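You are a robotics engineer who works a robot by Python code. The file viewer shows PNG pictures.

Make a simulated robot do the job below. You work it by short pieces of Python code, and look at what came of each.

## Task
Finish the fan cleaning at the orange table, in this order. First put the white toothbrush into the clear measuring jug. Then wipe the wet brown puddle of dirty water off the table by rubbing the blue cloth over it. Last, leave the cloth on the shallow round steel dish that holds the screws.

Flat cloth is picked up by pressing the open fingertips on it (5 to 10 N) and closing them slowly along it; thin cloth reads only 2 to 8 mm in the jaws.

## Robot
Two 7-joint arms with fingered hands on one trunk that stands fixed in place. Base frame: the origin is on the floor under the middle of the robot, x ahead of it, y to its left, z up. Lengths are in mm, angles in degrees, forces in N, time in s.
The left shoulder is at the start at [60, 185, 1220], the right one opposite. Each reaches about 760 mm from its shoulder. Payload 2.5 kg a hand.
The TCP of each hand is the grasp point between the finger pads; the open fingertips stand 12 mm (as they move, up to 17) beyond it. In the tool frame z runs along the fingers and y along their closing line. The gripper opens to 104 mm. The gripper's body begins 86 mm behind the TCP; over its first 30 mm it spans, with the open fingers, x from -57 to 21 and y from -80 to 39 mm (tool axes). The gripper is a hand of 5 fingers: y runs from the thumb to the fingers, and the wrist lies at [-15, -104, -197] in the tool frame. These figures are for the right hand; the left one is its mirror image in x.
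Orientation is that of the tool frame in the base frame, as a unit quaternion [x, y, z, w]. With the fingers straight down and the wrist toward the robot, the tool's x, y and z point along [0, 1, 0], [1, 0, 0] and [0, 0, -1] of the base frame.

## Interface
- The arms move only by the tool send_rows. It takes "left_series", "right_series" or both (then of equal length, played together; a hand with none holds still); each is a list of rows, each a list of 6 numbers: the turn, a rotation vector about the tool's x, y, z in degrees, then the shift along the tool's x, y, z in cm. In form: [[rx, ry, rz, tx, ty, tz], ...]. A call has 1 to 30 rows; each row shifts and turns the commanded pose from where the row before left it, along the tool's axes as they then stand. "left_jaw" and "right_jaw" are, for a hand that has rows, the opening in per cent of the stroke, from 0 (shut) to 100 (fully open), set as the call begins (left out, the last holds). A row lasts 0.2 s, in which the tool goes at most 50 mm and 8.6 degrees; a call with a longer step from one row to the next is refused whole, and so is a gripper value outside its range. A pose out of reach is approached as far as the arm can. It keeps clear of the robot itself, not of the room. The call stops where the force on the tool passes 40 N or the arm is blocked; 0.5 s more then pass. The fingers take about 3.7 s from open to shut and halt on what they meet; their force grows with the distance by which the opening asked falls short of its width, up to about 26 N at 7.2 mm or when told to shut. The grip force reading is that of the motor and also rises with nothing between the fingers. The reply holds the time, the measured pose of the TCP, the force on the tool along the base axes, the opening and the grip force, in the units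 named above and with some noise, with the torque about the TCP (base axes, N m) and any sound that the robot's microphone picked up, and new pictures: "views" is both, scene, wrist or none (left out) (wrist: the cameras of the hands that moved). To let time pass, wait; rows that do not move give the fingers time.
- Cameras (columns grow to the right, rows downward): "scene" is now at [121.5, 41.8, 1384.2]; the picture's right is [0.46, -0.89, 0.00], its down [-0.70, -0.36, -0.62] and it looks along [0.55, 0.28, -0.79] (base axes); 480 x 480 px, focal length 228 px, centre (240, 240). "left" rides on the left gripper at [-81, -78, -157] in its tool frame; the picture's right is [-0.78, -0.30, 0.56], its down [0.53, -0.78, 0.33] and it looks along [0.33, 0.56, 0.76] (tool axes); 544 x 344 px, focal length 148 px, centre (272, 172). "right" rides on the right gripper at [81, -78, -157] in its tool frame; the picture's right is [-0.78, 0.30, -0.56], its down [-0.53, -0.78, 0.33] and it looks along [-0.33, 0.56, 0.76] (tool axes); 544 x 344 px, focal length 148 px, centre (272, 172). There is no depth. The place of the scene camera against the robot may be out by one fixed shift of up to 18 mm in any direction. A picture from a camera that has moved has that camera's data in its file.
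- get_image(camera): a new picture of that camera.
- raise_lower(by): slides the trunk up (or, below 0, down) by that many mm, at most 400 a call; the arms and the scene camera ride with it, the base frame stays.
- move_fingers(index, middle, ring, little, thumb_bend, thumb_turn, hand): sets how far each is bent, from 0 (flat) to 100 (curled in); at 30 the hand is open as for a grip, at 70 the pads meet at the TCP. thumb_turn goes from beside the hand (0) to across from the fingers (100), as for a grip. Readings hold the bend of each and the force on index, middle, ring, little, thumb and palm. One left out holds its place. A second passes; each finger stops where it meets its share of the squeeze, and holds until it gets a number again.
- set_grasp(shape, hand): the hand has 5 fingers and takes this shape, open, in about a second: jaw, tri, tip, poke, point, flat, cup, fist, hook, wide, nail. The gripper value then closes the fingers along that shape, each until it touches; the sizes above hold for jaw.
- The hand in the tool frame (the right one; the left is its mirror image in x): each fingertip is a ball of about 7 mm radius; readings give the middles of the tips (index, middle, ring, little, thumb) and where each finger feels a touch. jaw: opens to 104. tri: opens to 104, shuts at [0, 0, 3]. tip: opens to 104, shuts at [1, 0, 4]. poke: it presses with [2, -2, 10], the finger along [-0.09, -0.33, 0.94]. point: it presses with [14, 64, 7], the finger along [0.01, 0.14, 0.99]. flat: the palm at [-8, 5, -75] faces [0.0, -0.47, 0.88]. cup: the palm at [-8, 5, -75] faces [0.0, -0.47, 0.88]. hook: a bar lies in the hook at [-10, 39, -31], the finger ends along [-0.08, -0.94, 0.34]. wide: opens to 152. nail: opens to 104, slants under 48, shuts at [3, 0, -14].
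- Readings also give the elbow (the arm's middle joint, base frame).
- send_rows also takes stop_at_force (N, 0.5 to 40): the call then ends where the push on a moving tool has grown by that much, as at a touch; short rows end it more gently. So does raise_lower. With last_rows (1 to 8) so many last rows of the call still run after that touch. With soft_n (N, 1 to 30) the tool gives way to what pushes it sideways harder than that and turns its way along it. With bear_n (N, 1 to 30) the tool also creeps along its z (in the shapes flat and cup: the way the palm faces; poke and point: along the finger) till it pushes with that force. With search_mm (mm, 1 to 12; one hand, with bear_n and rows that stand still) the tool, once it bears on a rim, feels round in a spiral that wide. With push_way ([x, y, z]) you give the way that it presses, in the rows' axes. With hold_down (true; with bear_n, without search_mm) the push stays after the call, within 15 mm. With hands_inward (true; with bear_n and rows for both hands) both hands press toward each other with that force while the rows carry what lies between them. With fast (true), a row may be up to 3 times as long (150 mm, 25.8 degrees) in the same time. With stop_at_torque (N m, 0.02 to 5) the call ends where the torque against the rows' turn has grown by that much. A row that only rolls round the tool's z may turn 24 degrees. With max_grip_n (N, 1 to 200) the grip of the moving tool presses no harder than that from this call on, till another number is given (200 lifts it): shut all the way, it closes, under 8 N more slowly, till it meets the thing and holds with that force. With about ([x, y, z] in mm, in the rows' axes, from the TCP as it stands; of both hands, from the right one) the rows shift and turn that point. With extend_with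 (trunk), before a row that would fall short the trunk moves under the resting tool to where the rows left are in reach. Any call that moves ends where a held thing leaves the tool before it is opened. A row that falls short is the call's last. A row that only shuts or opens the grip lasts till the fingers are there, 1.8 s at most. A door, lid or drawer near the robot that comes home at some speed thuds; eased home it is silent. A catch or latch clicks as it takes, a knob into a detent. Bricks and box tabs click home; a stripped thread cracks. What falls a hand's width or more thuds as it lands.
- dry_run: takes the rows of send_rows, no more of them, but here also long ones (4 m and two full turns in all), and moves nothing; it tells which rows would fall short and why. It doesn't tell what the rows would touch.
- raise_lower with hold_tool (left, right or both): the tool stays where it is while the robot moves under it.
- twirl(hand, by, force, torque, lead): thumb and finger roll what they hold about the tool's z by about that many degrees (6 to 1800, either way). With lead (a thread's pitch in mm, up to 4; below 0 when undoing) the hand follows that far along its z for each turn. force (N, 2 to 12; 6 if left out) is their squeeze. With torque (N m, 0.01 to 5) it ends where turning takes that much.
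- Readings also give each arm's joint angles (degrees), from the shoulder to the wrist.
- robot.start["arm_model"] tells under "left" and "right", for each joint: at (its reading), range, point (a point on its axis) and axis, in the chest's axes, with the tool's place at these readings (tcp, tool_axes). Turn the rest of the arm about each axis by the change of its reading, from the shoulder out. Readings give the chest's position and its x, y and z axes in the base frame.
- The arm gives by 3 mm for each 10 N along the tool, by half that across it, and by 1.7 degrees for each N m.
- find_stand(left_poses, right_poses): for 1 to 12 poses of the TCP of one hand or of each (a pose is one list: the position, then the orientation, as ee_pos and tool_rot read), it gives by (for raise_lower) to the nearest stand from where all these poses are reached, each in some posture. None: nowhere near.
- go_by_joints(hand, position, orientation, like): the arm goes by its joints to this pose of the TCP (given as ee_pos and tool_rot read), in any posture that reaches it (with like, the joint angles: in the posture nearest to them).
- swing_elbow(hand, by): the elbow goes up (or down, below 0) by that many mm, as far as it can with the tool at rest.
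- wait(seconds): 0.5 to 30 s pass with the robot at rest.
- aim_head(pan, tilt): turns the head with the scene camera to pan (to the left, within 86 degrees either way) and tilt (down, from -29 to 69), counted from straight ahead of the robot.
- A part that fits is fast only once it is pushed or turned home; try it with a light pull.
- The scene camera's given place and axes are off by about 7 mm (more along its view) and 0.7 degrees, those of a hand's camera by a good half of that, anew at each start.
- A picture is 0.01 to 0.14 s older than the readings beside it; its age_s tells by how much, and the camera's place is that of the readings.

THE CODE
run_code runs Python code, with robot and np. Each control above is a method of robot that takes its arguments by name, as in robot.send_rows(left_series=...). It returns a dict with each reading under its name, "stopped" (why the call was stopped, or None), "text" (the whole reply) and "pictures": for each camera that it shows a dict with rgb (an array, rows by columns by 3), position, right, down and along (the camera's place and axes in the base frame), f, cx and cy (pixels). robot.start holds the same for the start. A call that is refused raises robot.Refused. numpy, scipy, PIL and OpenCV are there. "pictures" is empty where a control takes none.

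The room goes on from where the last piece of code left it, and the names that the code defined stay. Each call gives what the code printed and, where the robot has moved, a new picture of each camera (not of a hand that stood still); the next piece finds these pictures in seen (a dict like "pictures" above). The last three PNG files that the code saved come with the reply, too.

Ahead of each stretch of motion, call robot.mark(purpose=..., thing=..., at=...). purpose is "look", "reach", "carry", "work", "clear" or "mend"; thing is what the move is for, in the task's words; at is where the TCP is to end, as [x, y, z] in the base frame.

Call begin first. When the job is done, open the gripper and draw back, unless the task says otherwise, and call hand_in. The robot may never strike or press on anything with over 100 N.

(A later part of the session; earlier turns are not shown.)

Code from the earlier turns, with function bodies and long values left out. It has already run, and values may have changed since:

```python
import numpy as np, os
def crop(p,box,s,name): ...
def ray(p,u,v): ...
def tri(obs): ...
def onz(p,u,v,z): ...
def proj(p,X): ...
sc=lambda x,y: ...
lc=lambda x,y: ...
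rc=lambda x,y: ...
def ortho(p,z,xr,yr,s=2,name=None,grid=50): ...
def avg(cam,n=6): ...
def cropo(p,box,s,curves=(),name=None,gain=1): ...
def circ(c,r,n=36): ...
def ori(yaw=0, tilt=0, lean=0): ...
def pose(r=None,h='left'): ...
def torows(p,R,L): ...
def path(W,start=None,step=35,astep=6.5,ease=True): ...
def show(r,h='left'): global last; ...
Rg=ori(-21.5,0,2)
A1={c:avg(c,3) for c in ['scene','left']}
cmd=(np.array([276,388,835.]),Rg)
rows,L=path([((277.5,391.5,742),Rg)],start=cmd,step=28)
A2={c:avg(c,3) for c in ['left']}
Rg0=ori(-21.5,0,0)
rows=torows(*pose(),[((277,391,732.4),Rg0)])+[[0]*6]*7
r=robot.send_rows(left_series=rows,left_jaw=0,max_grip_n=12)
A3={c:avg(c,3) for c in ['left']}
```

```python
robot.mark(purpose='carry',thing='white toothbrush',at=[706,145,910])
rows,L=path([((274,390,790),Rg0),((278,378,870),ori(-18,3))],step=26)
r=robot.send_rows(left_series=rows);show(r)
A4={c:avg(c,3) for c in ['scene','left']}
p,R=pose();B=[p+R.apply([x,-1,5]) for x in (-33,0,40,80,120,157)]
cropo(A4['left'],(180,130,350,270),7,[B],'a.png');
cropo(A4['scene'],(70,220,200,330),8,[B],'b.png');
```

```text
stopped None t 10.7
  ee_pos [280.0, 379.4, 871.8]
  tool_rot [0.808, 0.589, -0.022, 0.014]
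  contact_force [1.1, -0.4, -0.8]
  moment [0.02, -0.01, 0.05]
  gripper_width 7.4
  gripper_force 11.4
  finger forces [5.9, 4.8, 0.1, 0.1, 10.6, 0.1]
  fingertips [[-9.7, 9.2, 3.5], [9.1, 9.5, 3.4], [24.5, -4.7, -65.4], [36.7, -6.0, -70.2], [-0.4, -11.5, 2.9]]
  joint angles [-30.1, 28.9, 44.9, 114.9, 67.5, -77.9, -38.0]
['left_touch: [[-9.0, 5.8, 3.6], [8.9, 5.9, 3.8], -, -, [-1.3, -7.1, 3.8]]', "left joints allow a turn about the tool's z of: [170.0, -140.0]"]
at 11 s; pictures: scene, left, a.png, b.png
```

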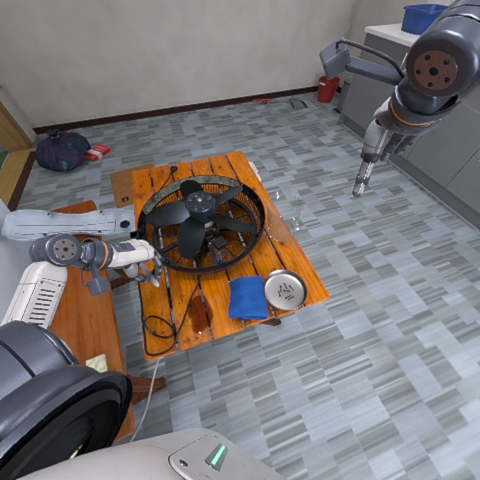

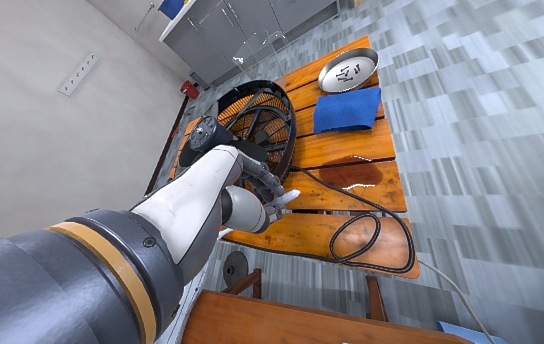

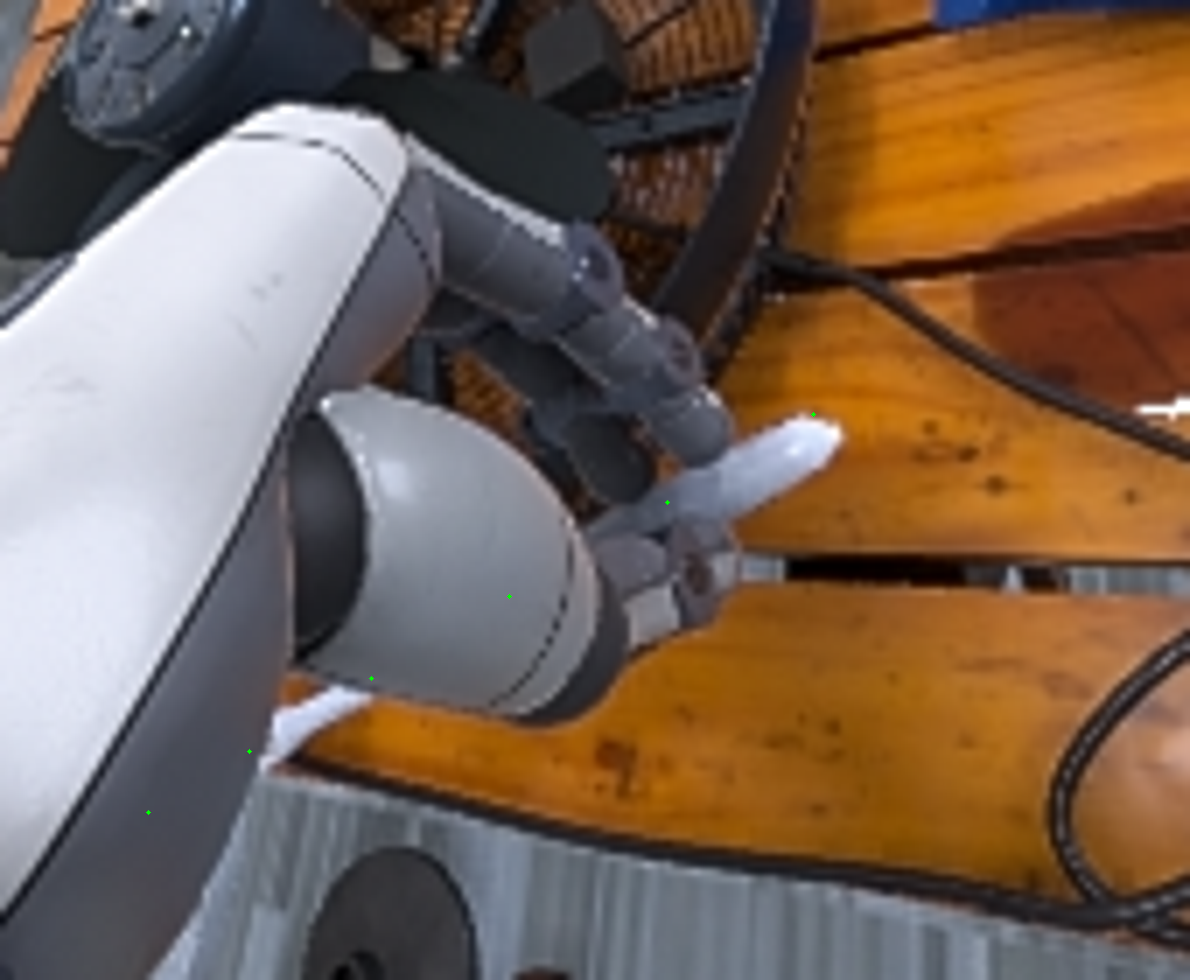

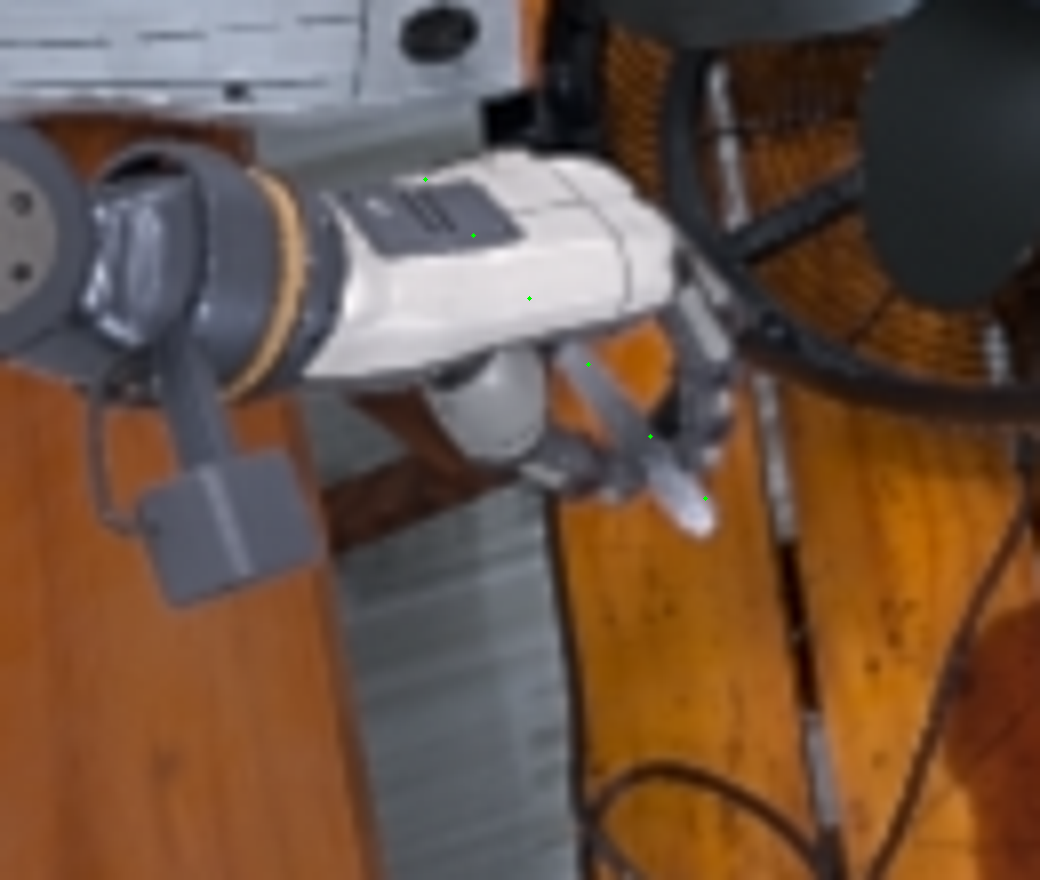

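```python
Rj=ori(50,68);pj=np.array([712,138,912.])
cmd=L[-1]
rows,L=path([((370,270,960),ori(2,18)),((540,165,1025),ori(28,45)),(pj+[0,0,122],Rj)],start=cmd,step=36,astep=7)
print(len(rows));print([ (q+Q.apply([157,0,5])).round().tolist() for q,Q in L])
d=robot.dry_run(left_series=rows)['text'];print(d)
if d.startswith('every'):
    r=robot.send_rows(left_series=rows);show(r)
    A5={c:avg(c,3) for c in ['scene','left','right']}
    p,R=pose();B=[p+R.apply([x,-1,5]) for x in (-33,0,40,80,120,157)];J=[circ((688,158,862),59,24),circ((688,158,722),47,24)]
    cropo(A5['left'],(130,130,370,344),5,[B]+J,'a.png');
    cropo(A5['scene'],(200,100,380,260),6,[B]+J,'b.png');
    cropo(A5['right'],(110,30,290,210),6,[B]+J,'c.png');
```

```text
18
[[328.0, 520.0, 861.0], [331.0, 505.0, 870.0], [338.0, 483.0, 882.0], [346.0, 460.0, 892.0], [355.0, 437.0, 901.0], [367.0, 414.0, 907.0], [381.0, 389.0, 910.0], [399.0, 362.0, 912.0], [419.0, 334.0, 915.0], [441.0, 306.0, 915.0], [465.0, 281.0, 914.0], [491.0, 259.0, 910.0], [522.0, 240.0, 905.0], [555.0, 221.0, 900.0], [591.0, 203.0, 895.0], [630.0, 187.0, 891.0], [657.0, 177.0, 888.0], [670.0, 173.0, 887.0]]
every row is in reach
left fingertips at the last pose, as now bent (base frame): [[726.0, 141.0, 1041.0], [721.0, 147.0, 1024.0], [658.0, 180.0, 1035.0], [651.0, 185.0, 1026.0], [709.0, 128.0, 1033.0]]
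stopped None t 14.9
  ee_pos [715.9, 138.0, 1034.4]
  tool_rot [0.282, 0.779, -0.193, 0.526]
  contact_force [0.3, 0.1, -0.5]
  moment [0.03, 0.02, -0.02]
  gripper_width 7.3
  gripper_force 12.3
  finger forces [6.1, 4.6, 0.0, 0.1, 10.3, 0.0]
  fingertips [[-9.7, 9.2, 3.5], [9.1, 9.5, 3.4], [24.5, -4.7, -65.4], [36.7, -6.0, -70.2], [-1.4, -12.3, 3.2]]
  joint angles [41.8, 8.2, -14.0, 68.0, 1.0, -36.0, 91.5]
['left_touch: [[-8.6, 4.4, 4.5], [9.7, 5.4, 4.3], -, -, [-0.7, -7.0, 3.1]]', "left joints allow a turn about the tool's z of: [70.0, -80.0]"]
at 15 s; pictures: scene, left, a.png, b.png, c.png
```

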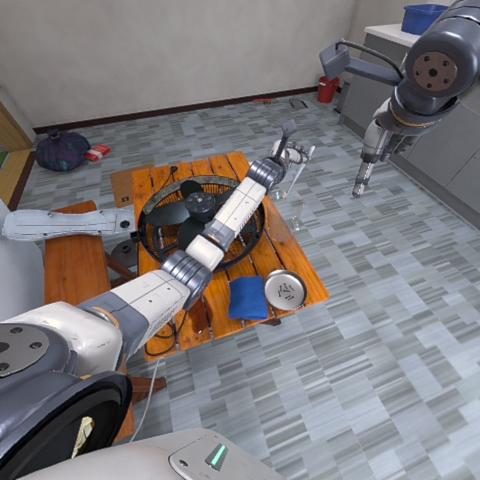

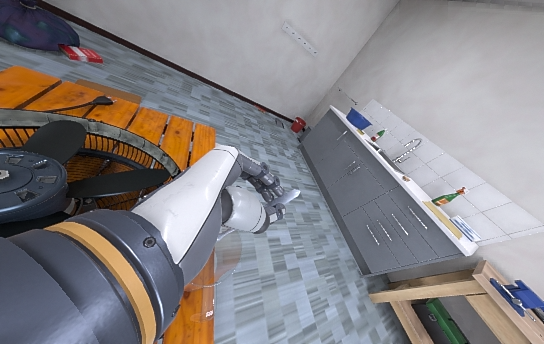

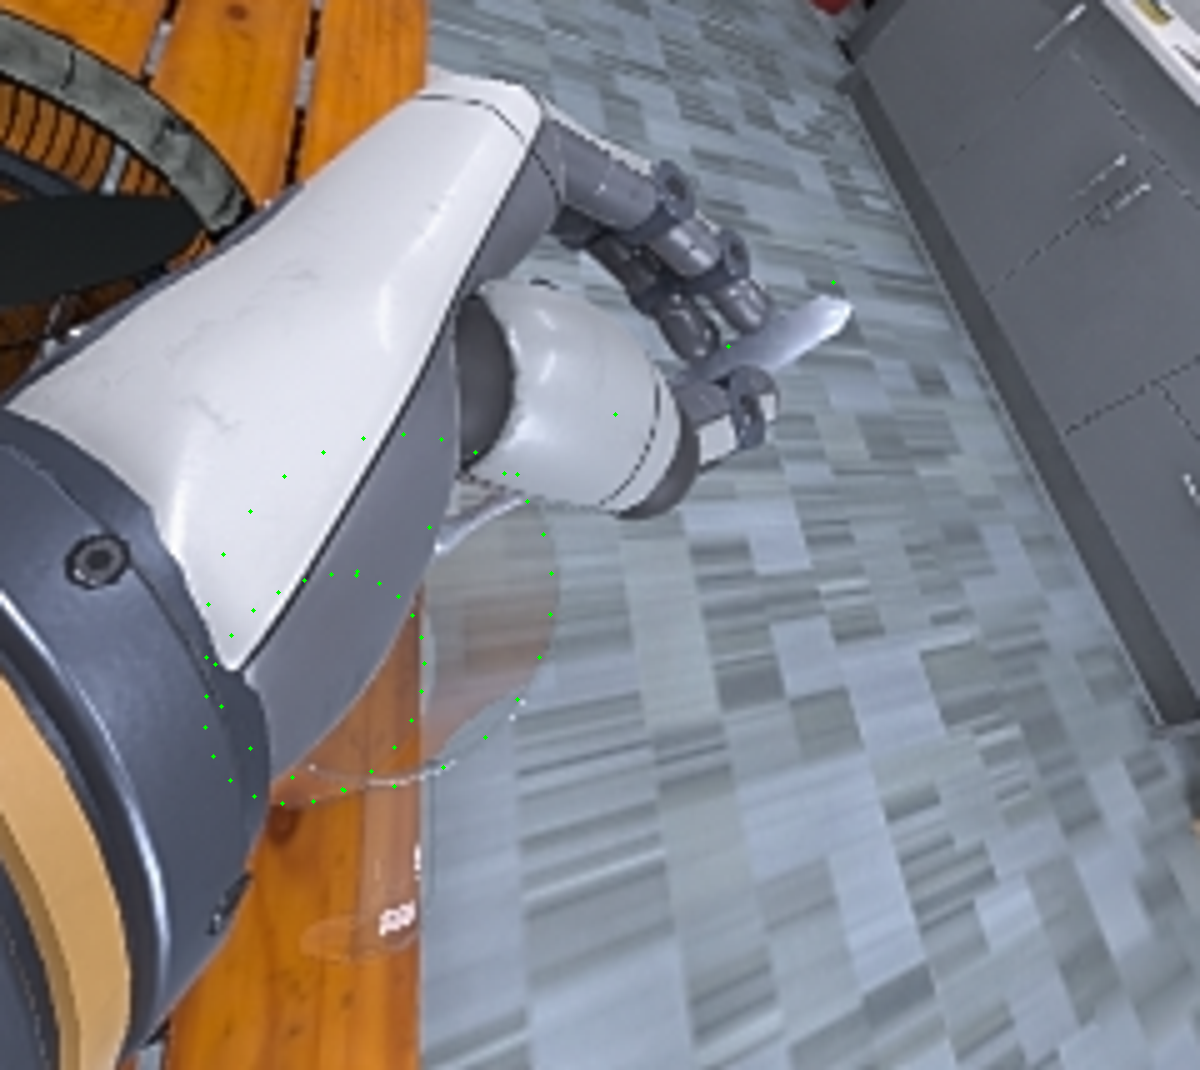

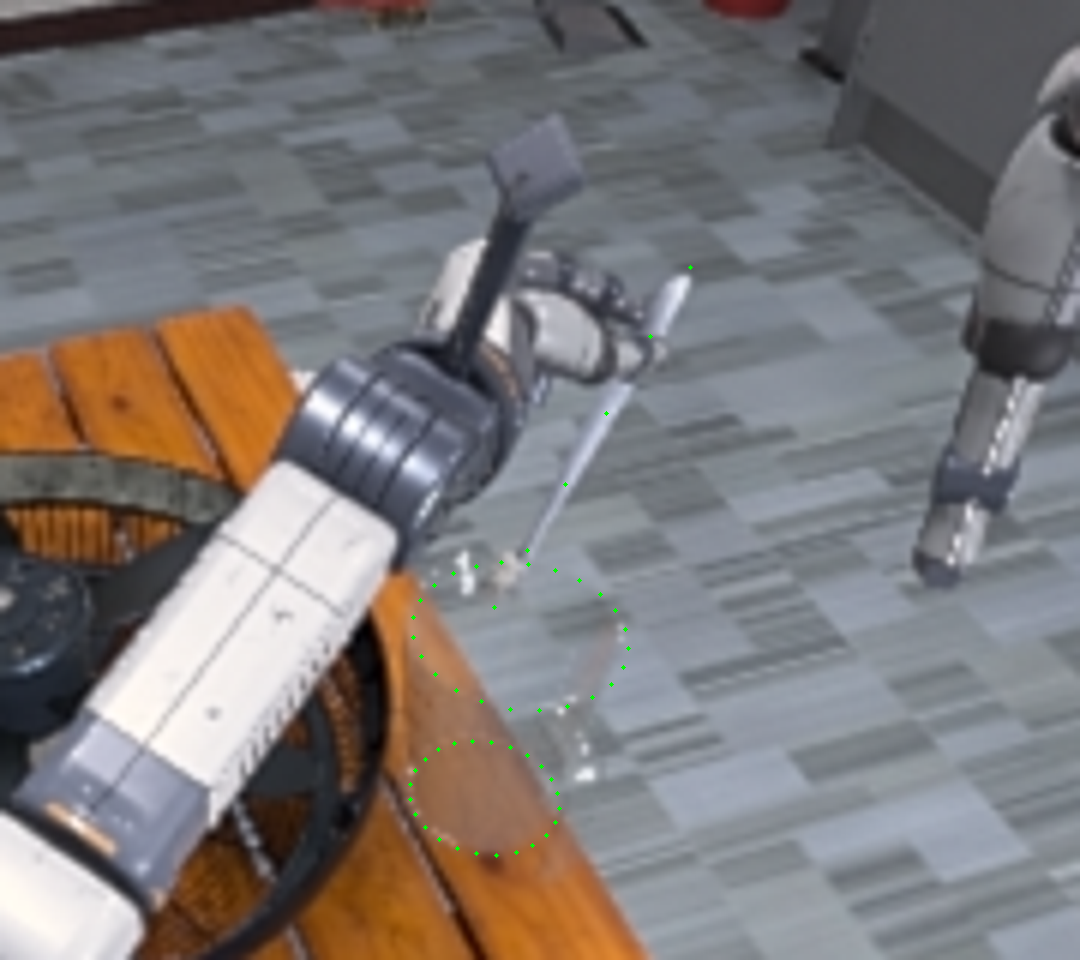

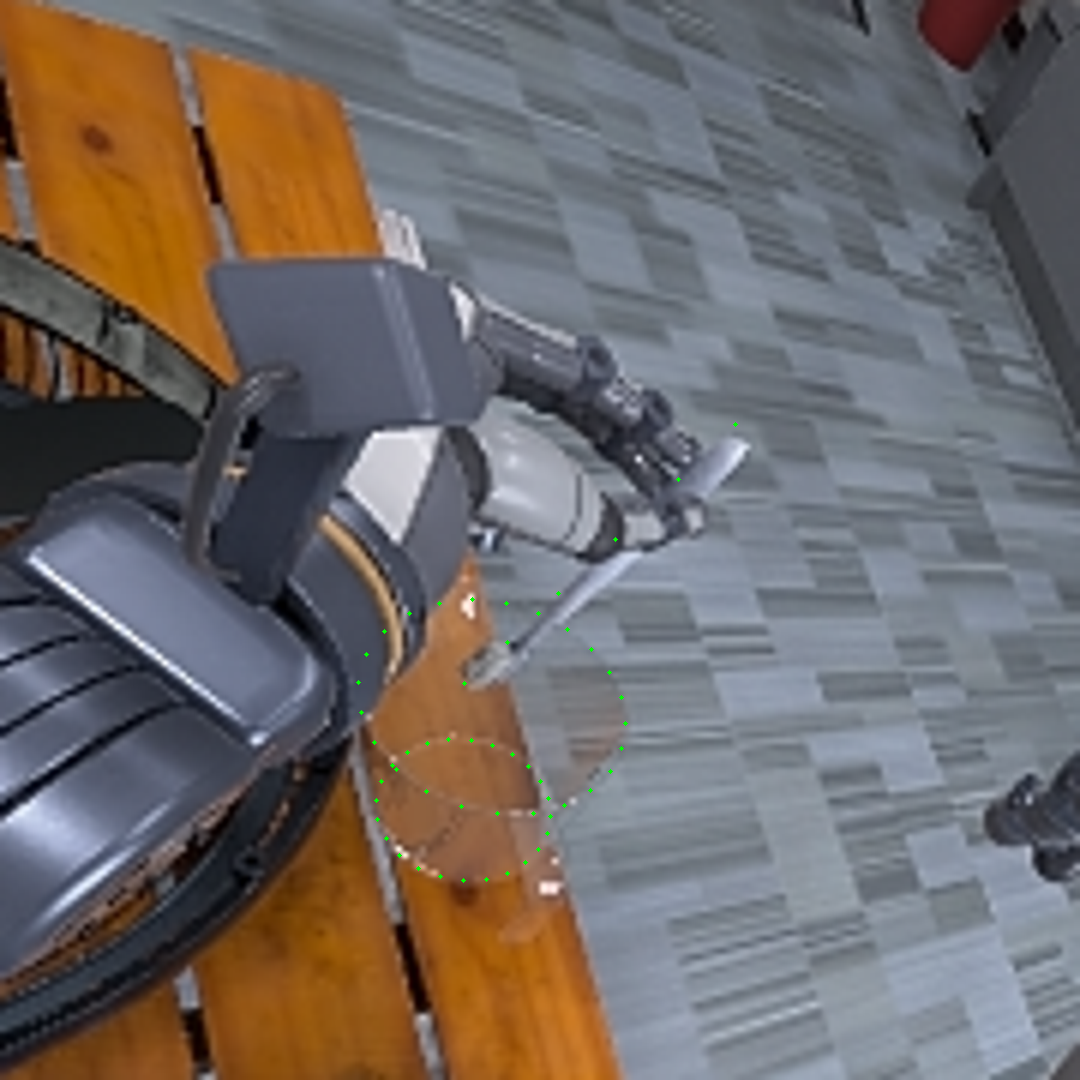

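```python
cmd=L[-1];pj=np.array([710,139,907.])
rows,L=path([(pj+[0,0,16],Rj)],start=cmd,step=27)
r=robot.send_rows(left_series=rows);show(r)
if not r['stopped'] and np.linalg.norm(r['left_contact_force'])<3:
    cmd=L[-1];rows,L=path([(pj,Rj)],start=cmd,step=4.1,ease=False)
    r=robot.send_rows(left_series=rows,stop_at_force=3);show(r)
A6={c:avg(c,3) for c in ['scene','left','right']}
p,R=pose();B=[p+R.apply([x,-1,5]) for x in (-33,0,40,80,120,157)]
cropo(A6['left'],(130,130,370,344),5,[B]+J,'a.png');
cropo(A6['scene'],(220,140,340,260),8,[B]+J,'b.png');
cropo(A6['right'],(130,80,260,210),8,[B]+J,'c.png');
```

```text
stopped None t 16.7
  ee_pos [711.3, 138.8, 920.9]
  tool_rot [0.282, 0.779, -0.193, 0.526]
  contact_force [-0.2, 0.8, 0.5]
  moment [0.02, 0.0, 0.01]
  gripper_width 7.3
  gripper_force 11.5
  finger forces [6.1, 4.7, 0.0, 0.1, 10.4, 0.0]
  fingertips [[-9.7, 9.2, 3.5], [9.1, 9.5, 3.4], [24.5, -4.7, -65.4], [36.7, -6.0, -70.2], [-1.4, -12.3, 3.2]]
  joint angles [38.6, 4.8, -12.4, 48.2, -9.1, -14.0, 98.0]
['left_touch: [[-9.3, 5.4, 3.8], [9.5, 5.2, 4.7], -, -, [-0.7, -7.4, 4.0]]', "left joints allow a turn about the tool's z of: [30.0, -70.0]"]
stopped None t 17.9
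  ee_pos [712.9, 139.2, 907.7]
  tool_rot [0.282, 0.779, -0.193, 0.526]
  contact_force [0.3, 0.5, -0.3]
  moment [0.01, -0.01, -0.04]
  gripper_width 7.3
  gripper_force 11.5
  finger forces [6.1, 4.6, 0.0, 0.0, 10.5, 0.1]
  fingertips [[-9.7, 9.2, 3.5], [9.1, 9.5, 3.4], [24.5, -4.7, -65.4], [36.7, -6.0, -70.2], [-1.4, -12.3, 3.2]]
  joint angles [39.5, 3.4, -10.3, 42.9, -11.4, -9.8, 97.8]
['left_touch: [[-8.9, 5.0, 3.7], [8.8, 5.0, 4.3], -, -, [-0.6, -8.1, 3.4]]', "left joints allow a turn about the tool's z of: [20.0, -70.0]"]
at 18 s; pictures: scene, left, a.png, b.png, c.png
```

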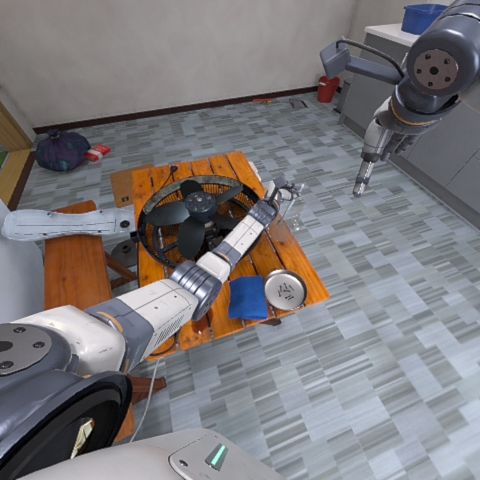

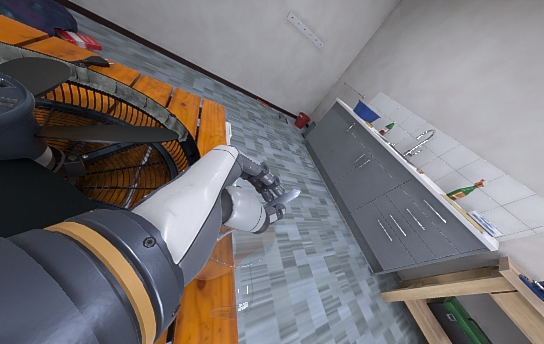

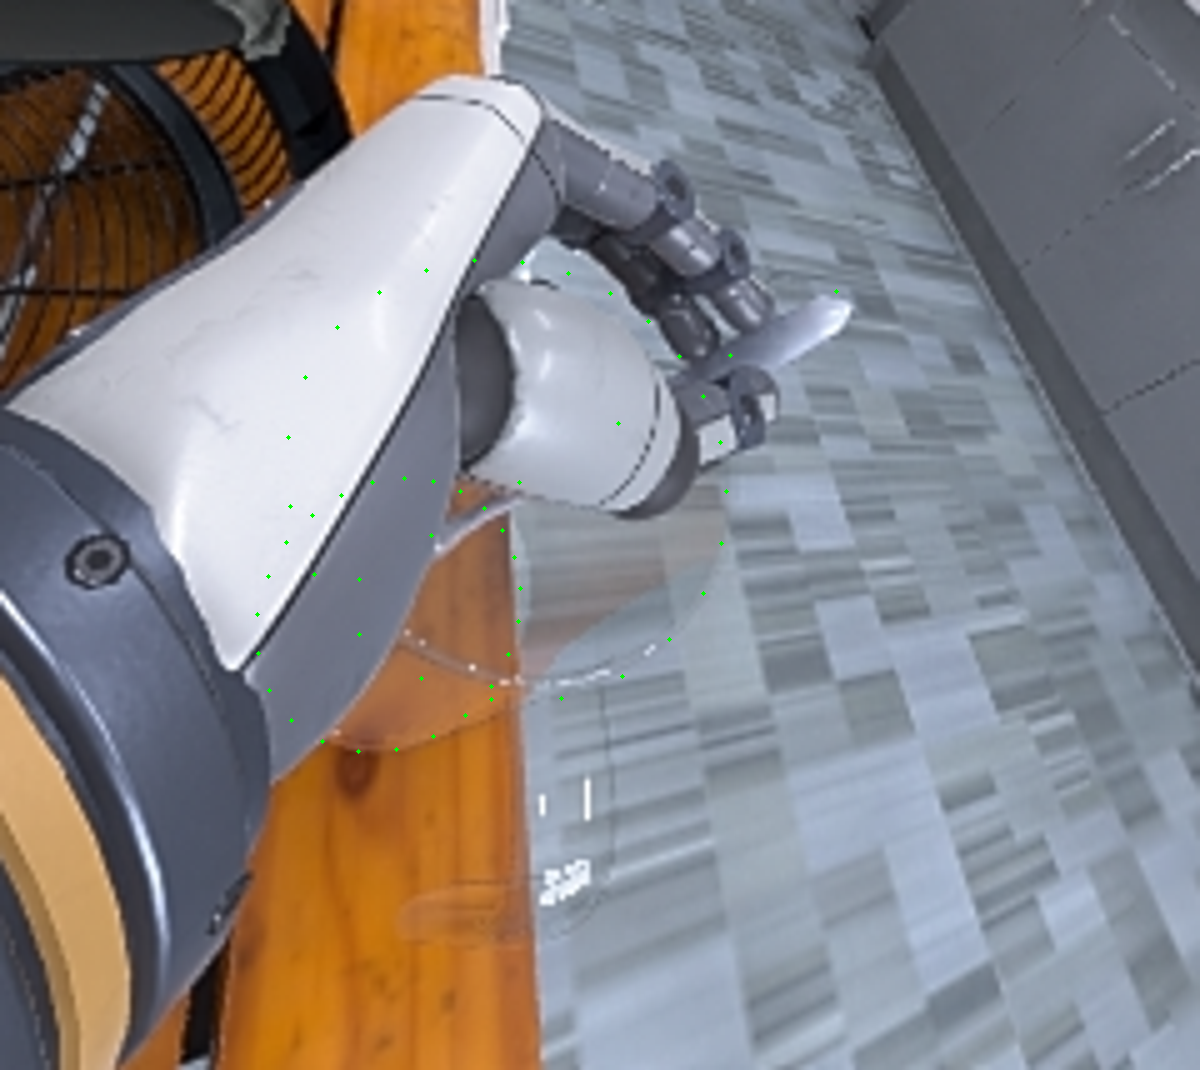

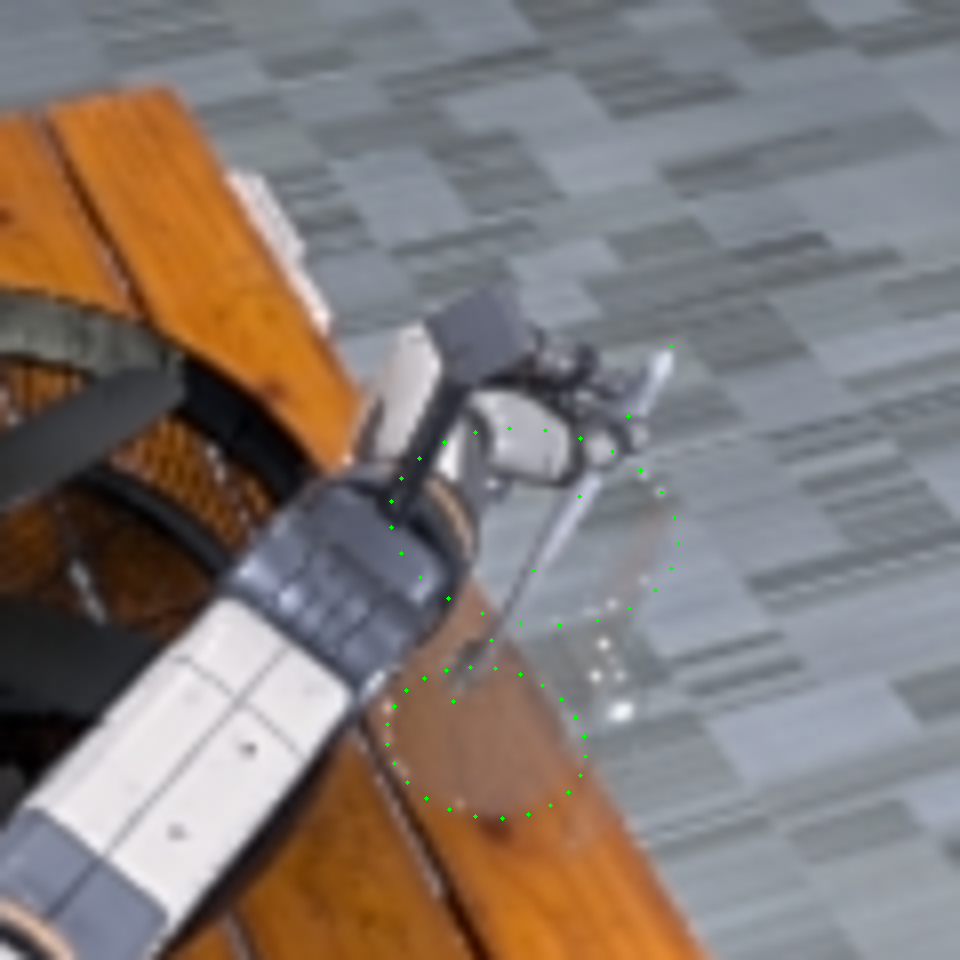

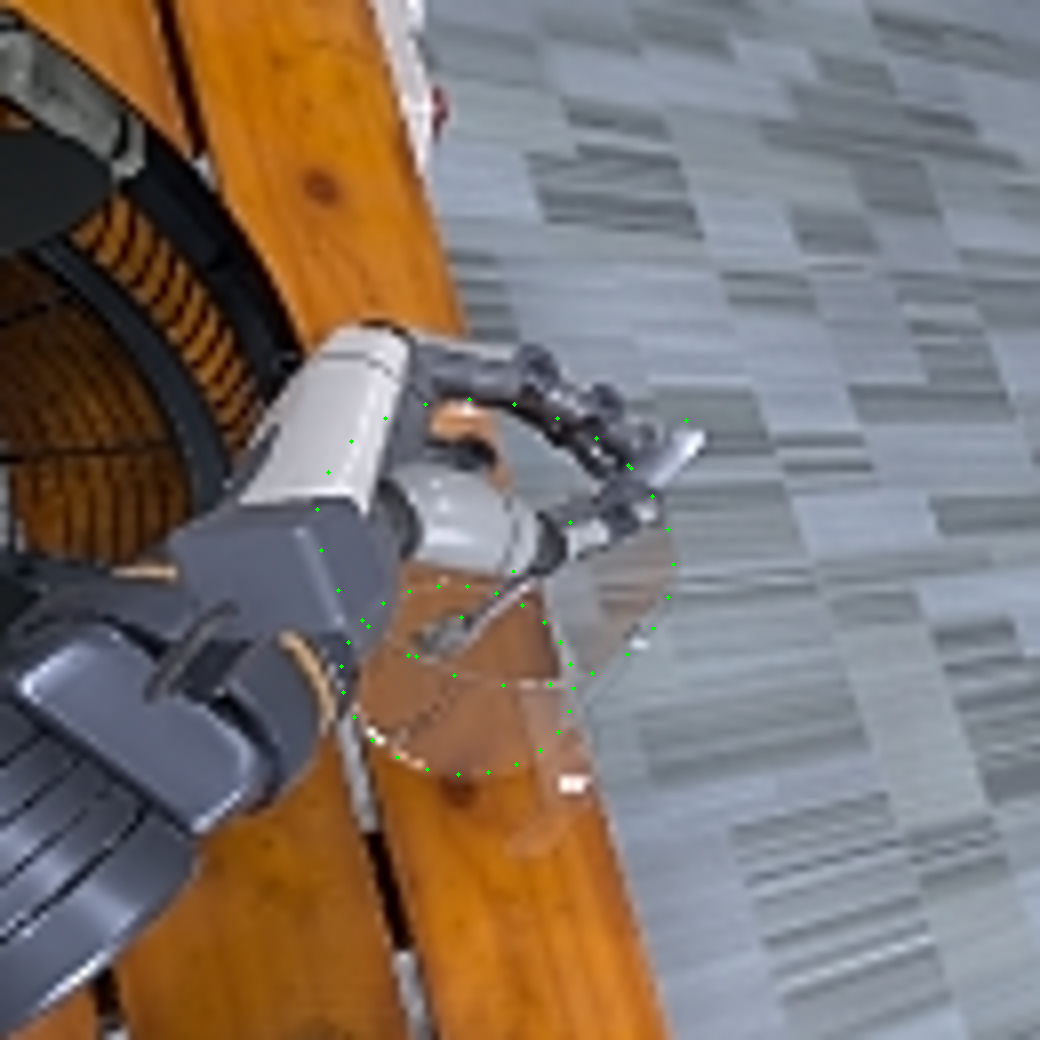

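```python
robot.mark(purpose='clear',thing='white toothbrush',at=[710,139,907])
r=robot.send_rows(left_series=[[0]*6]*4,left_jaw=34);show(r)
A7={c:avg(c,3) for c in ['scene','left','right']}
cropo(A7['left'],(130,130,370,344),5,J,'a.png');
cropo(A7['scene'],(220,140,340,260),8,J,'b.png');
cropo(A7['right'],(130,80,260,210),8,J,'c.png');
```

```text
stopped None t 19.7
  ee_pos [712.8, 139.4, 907.6]
  tool_rot [0.282, 0.78, -0.191, 0.525]
  contact_force [0.6, -0.5, 0.0]
  moment [-0.02, -0.01, 0.04]
  gripper_width 36.0
  gripper_force 0.0
  finger forces [0.2, 0.0, 0.0, 0.0, 0.0, 0.0]
  fingertips [[-9.4, 24.3, 4.0], [9.4, 24.0, 2.7], [25.2, -7.4, -56.4], [35.7, -8.3, -62.4], [0.4, -26.1, 2.5]]
  joint angles [39.5, 3.4, -10.3, 43.0, -11.4, -9.9, 97.8]
["left joints allow a turn about the tool's z of: [20.0, -70.0]"]
at 20 s; pictures: scene, left, a.png, b.png, c.png
```

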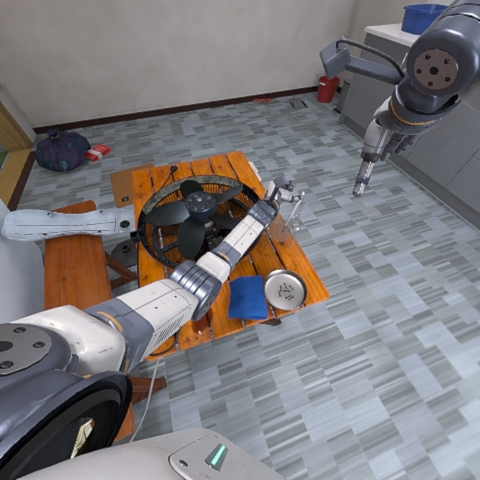

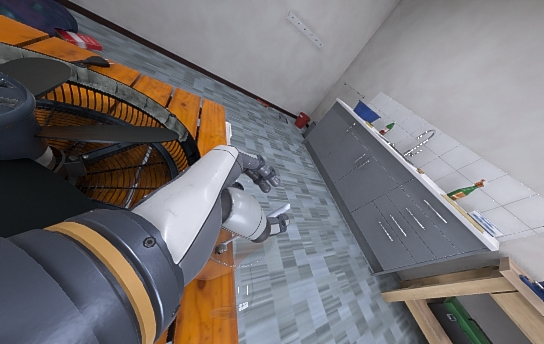

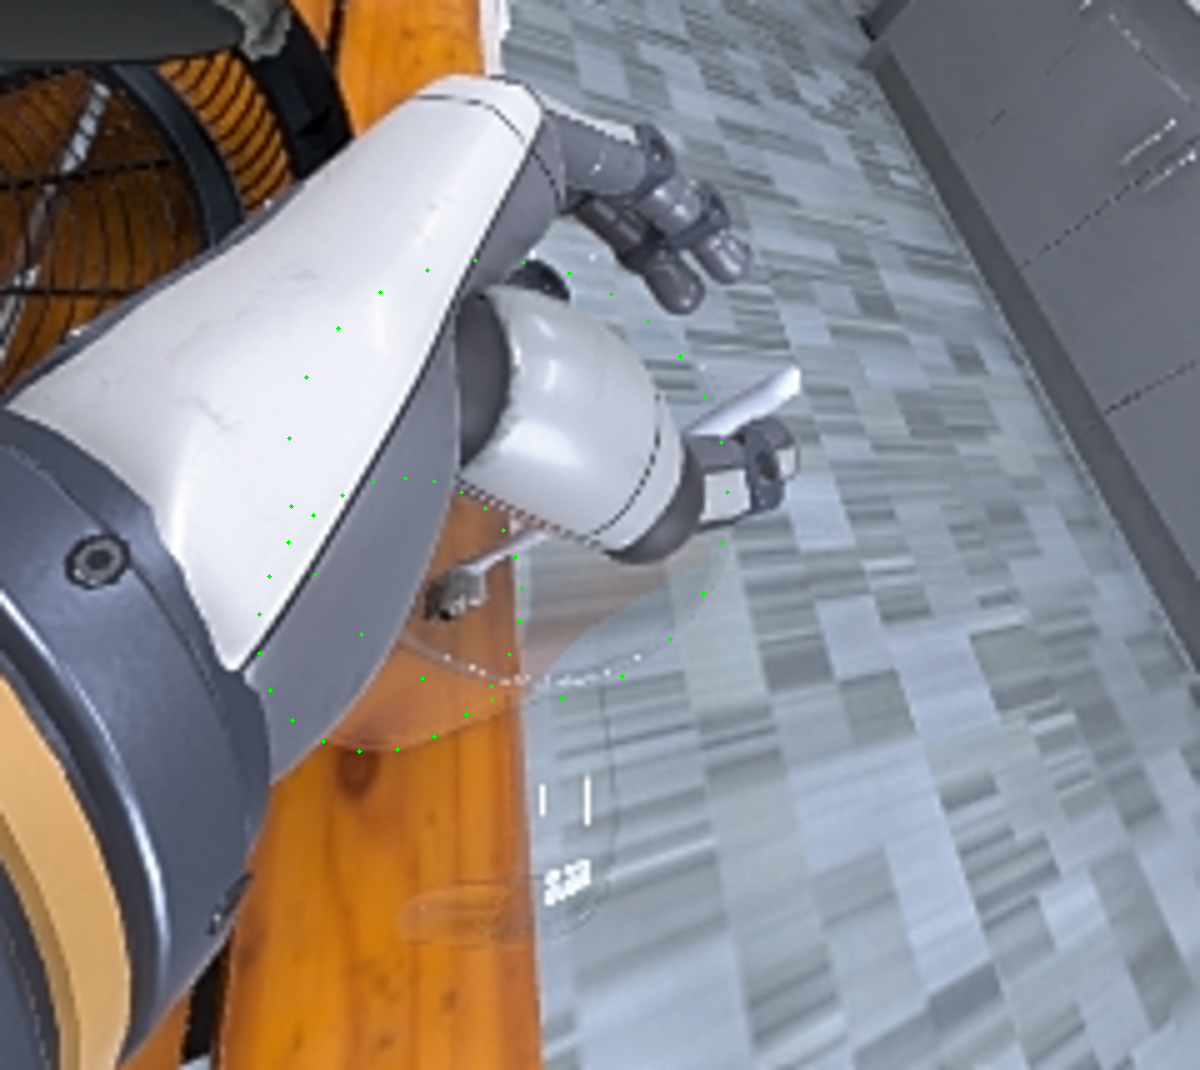

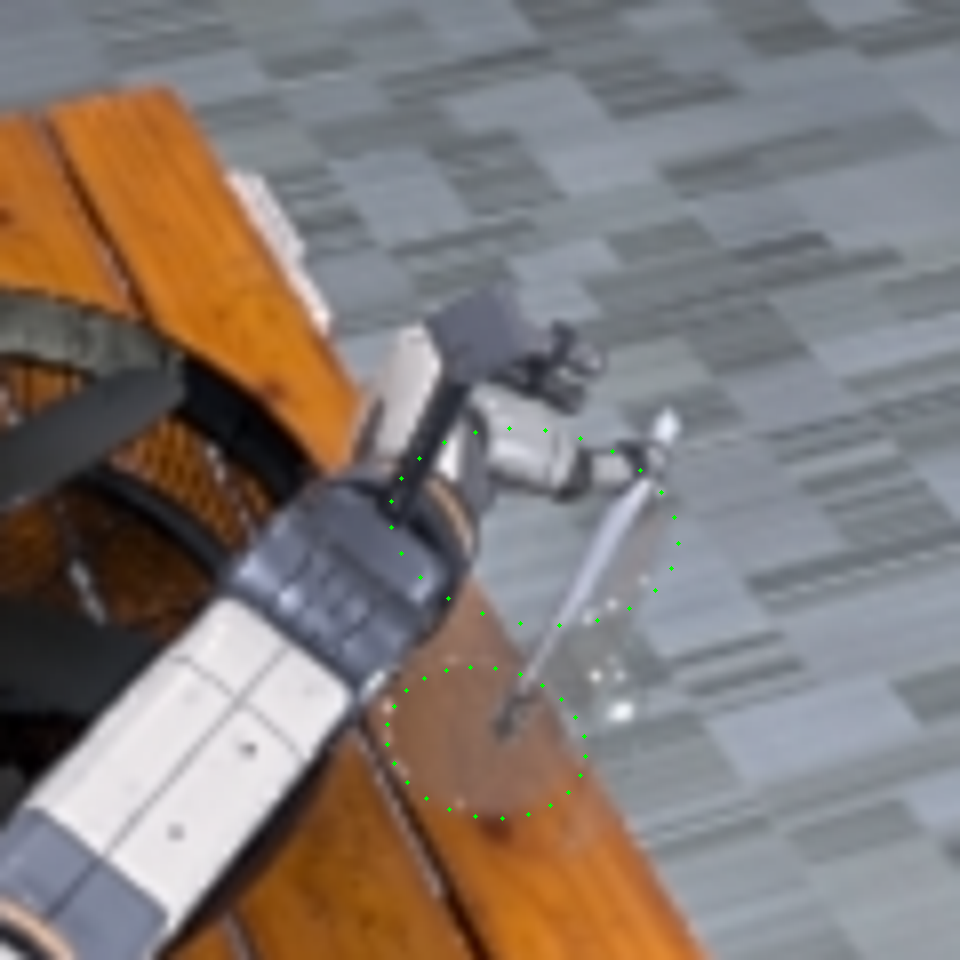

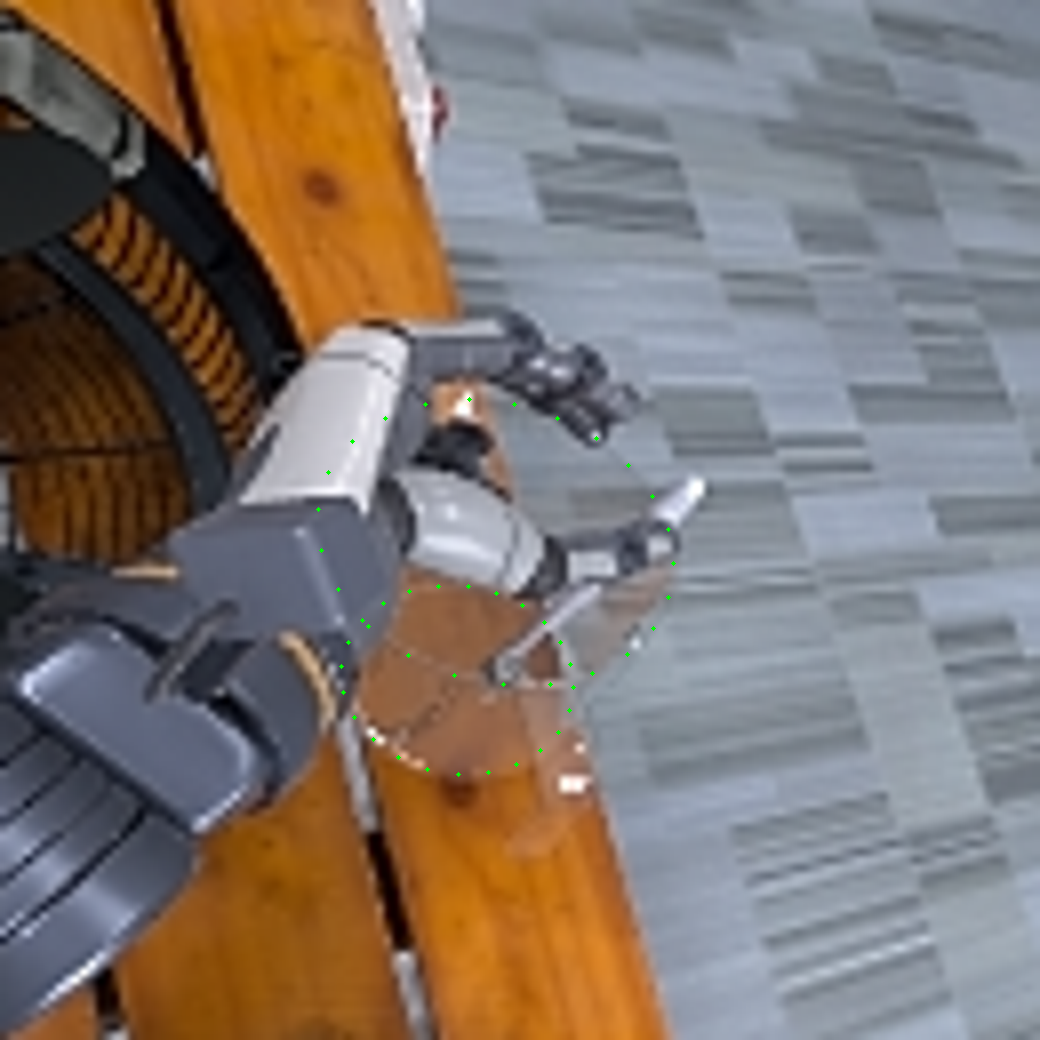

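```python
Rc=ori(-59,0,0)
cmd=L[-1]
rows,L=path([((685,150,965),ori(46,64)),((540,155,975),ori(-5,33)),((388,149,835),Rc)],start=cmd,step=38,astep=7.6)
print(len(rows))
d=robot.dry_run(left_series=rows)['text'];print(d)
W=L+[((388,149,733),Rc),((322,275,735),Rc),((240,235,735),Rc),((467,60,930),Rc),((467,60,760),Rc)]
print(robot.dry_run(left_series=torows(*cmd,W))['text'])
if d.startswith('every'):
    robot.mark(purpose='reach',thing='blue cloth',at=[388,149,735])
    r=robot.send_rows(left_series=rows,left_jaw=60);show(r)
    A8={c:avg(c,3) for c in ['scene','left','right']}
    cropo(A8['left'],(200,90,440,320),5,[],'a.png');
    cropo(A8['scene'],(170,170,340,340),6,[],'b.png');
    cropo(A8['right'],(40,110,240,310),5,[],'c.png');
```

```text
20
every row is in reach
left fingertips at the last pose, as now bent (base frame): [[395.0, 123.0, 832.0], [411.0, 132.0, 833.0], [408.0, 168.0, 892.0], [417.0, 175.0, 898.0], [377.0, 171.0, 833.0]]
every row is in reach
left fingertips at the last pose, as now bent (base frame): [[474.0, 34.0, 757.0], [490.0, 43.0, 758.0], [487.0, 79.0, 817.0], [496.0, 85.0, 823.0], [456.0, 82.0, 758.0]]
stopped None t 24.2
  ee_pos [390.6, 147.3, 834.6]
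  tool_rot [0.963, 0.268, 0.0, 0.002]
  contact_force [0.0, -0.9, -0.6]
  moment [0.0, 0.01, 0.0]
  gripper_width 62.1
  gripper_force 0.0
  finger forces [0.0, 0.0, 0.0, 0.0, 0.0, 0.1]
  fingertips [[-9.3, 38.1, 3.2], [8.7, 38.1, 3.9], [24.7, -6.9, -55.2], [35.7, -8.3, -62.4], [0.1, -39.1, 2.7]]
  joint angles [35.8, 59.4, -63.0, 106.3, 73.0, -41.4, -22.2]
["left joints allow a turn about the tool's z of: [170.0, -130.0]"]
at 24 s; pictures: scene, left, a.png, b.png, c.png
```

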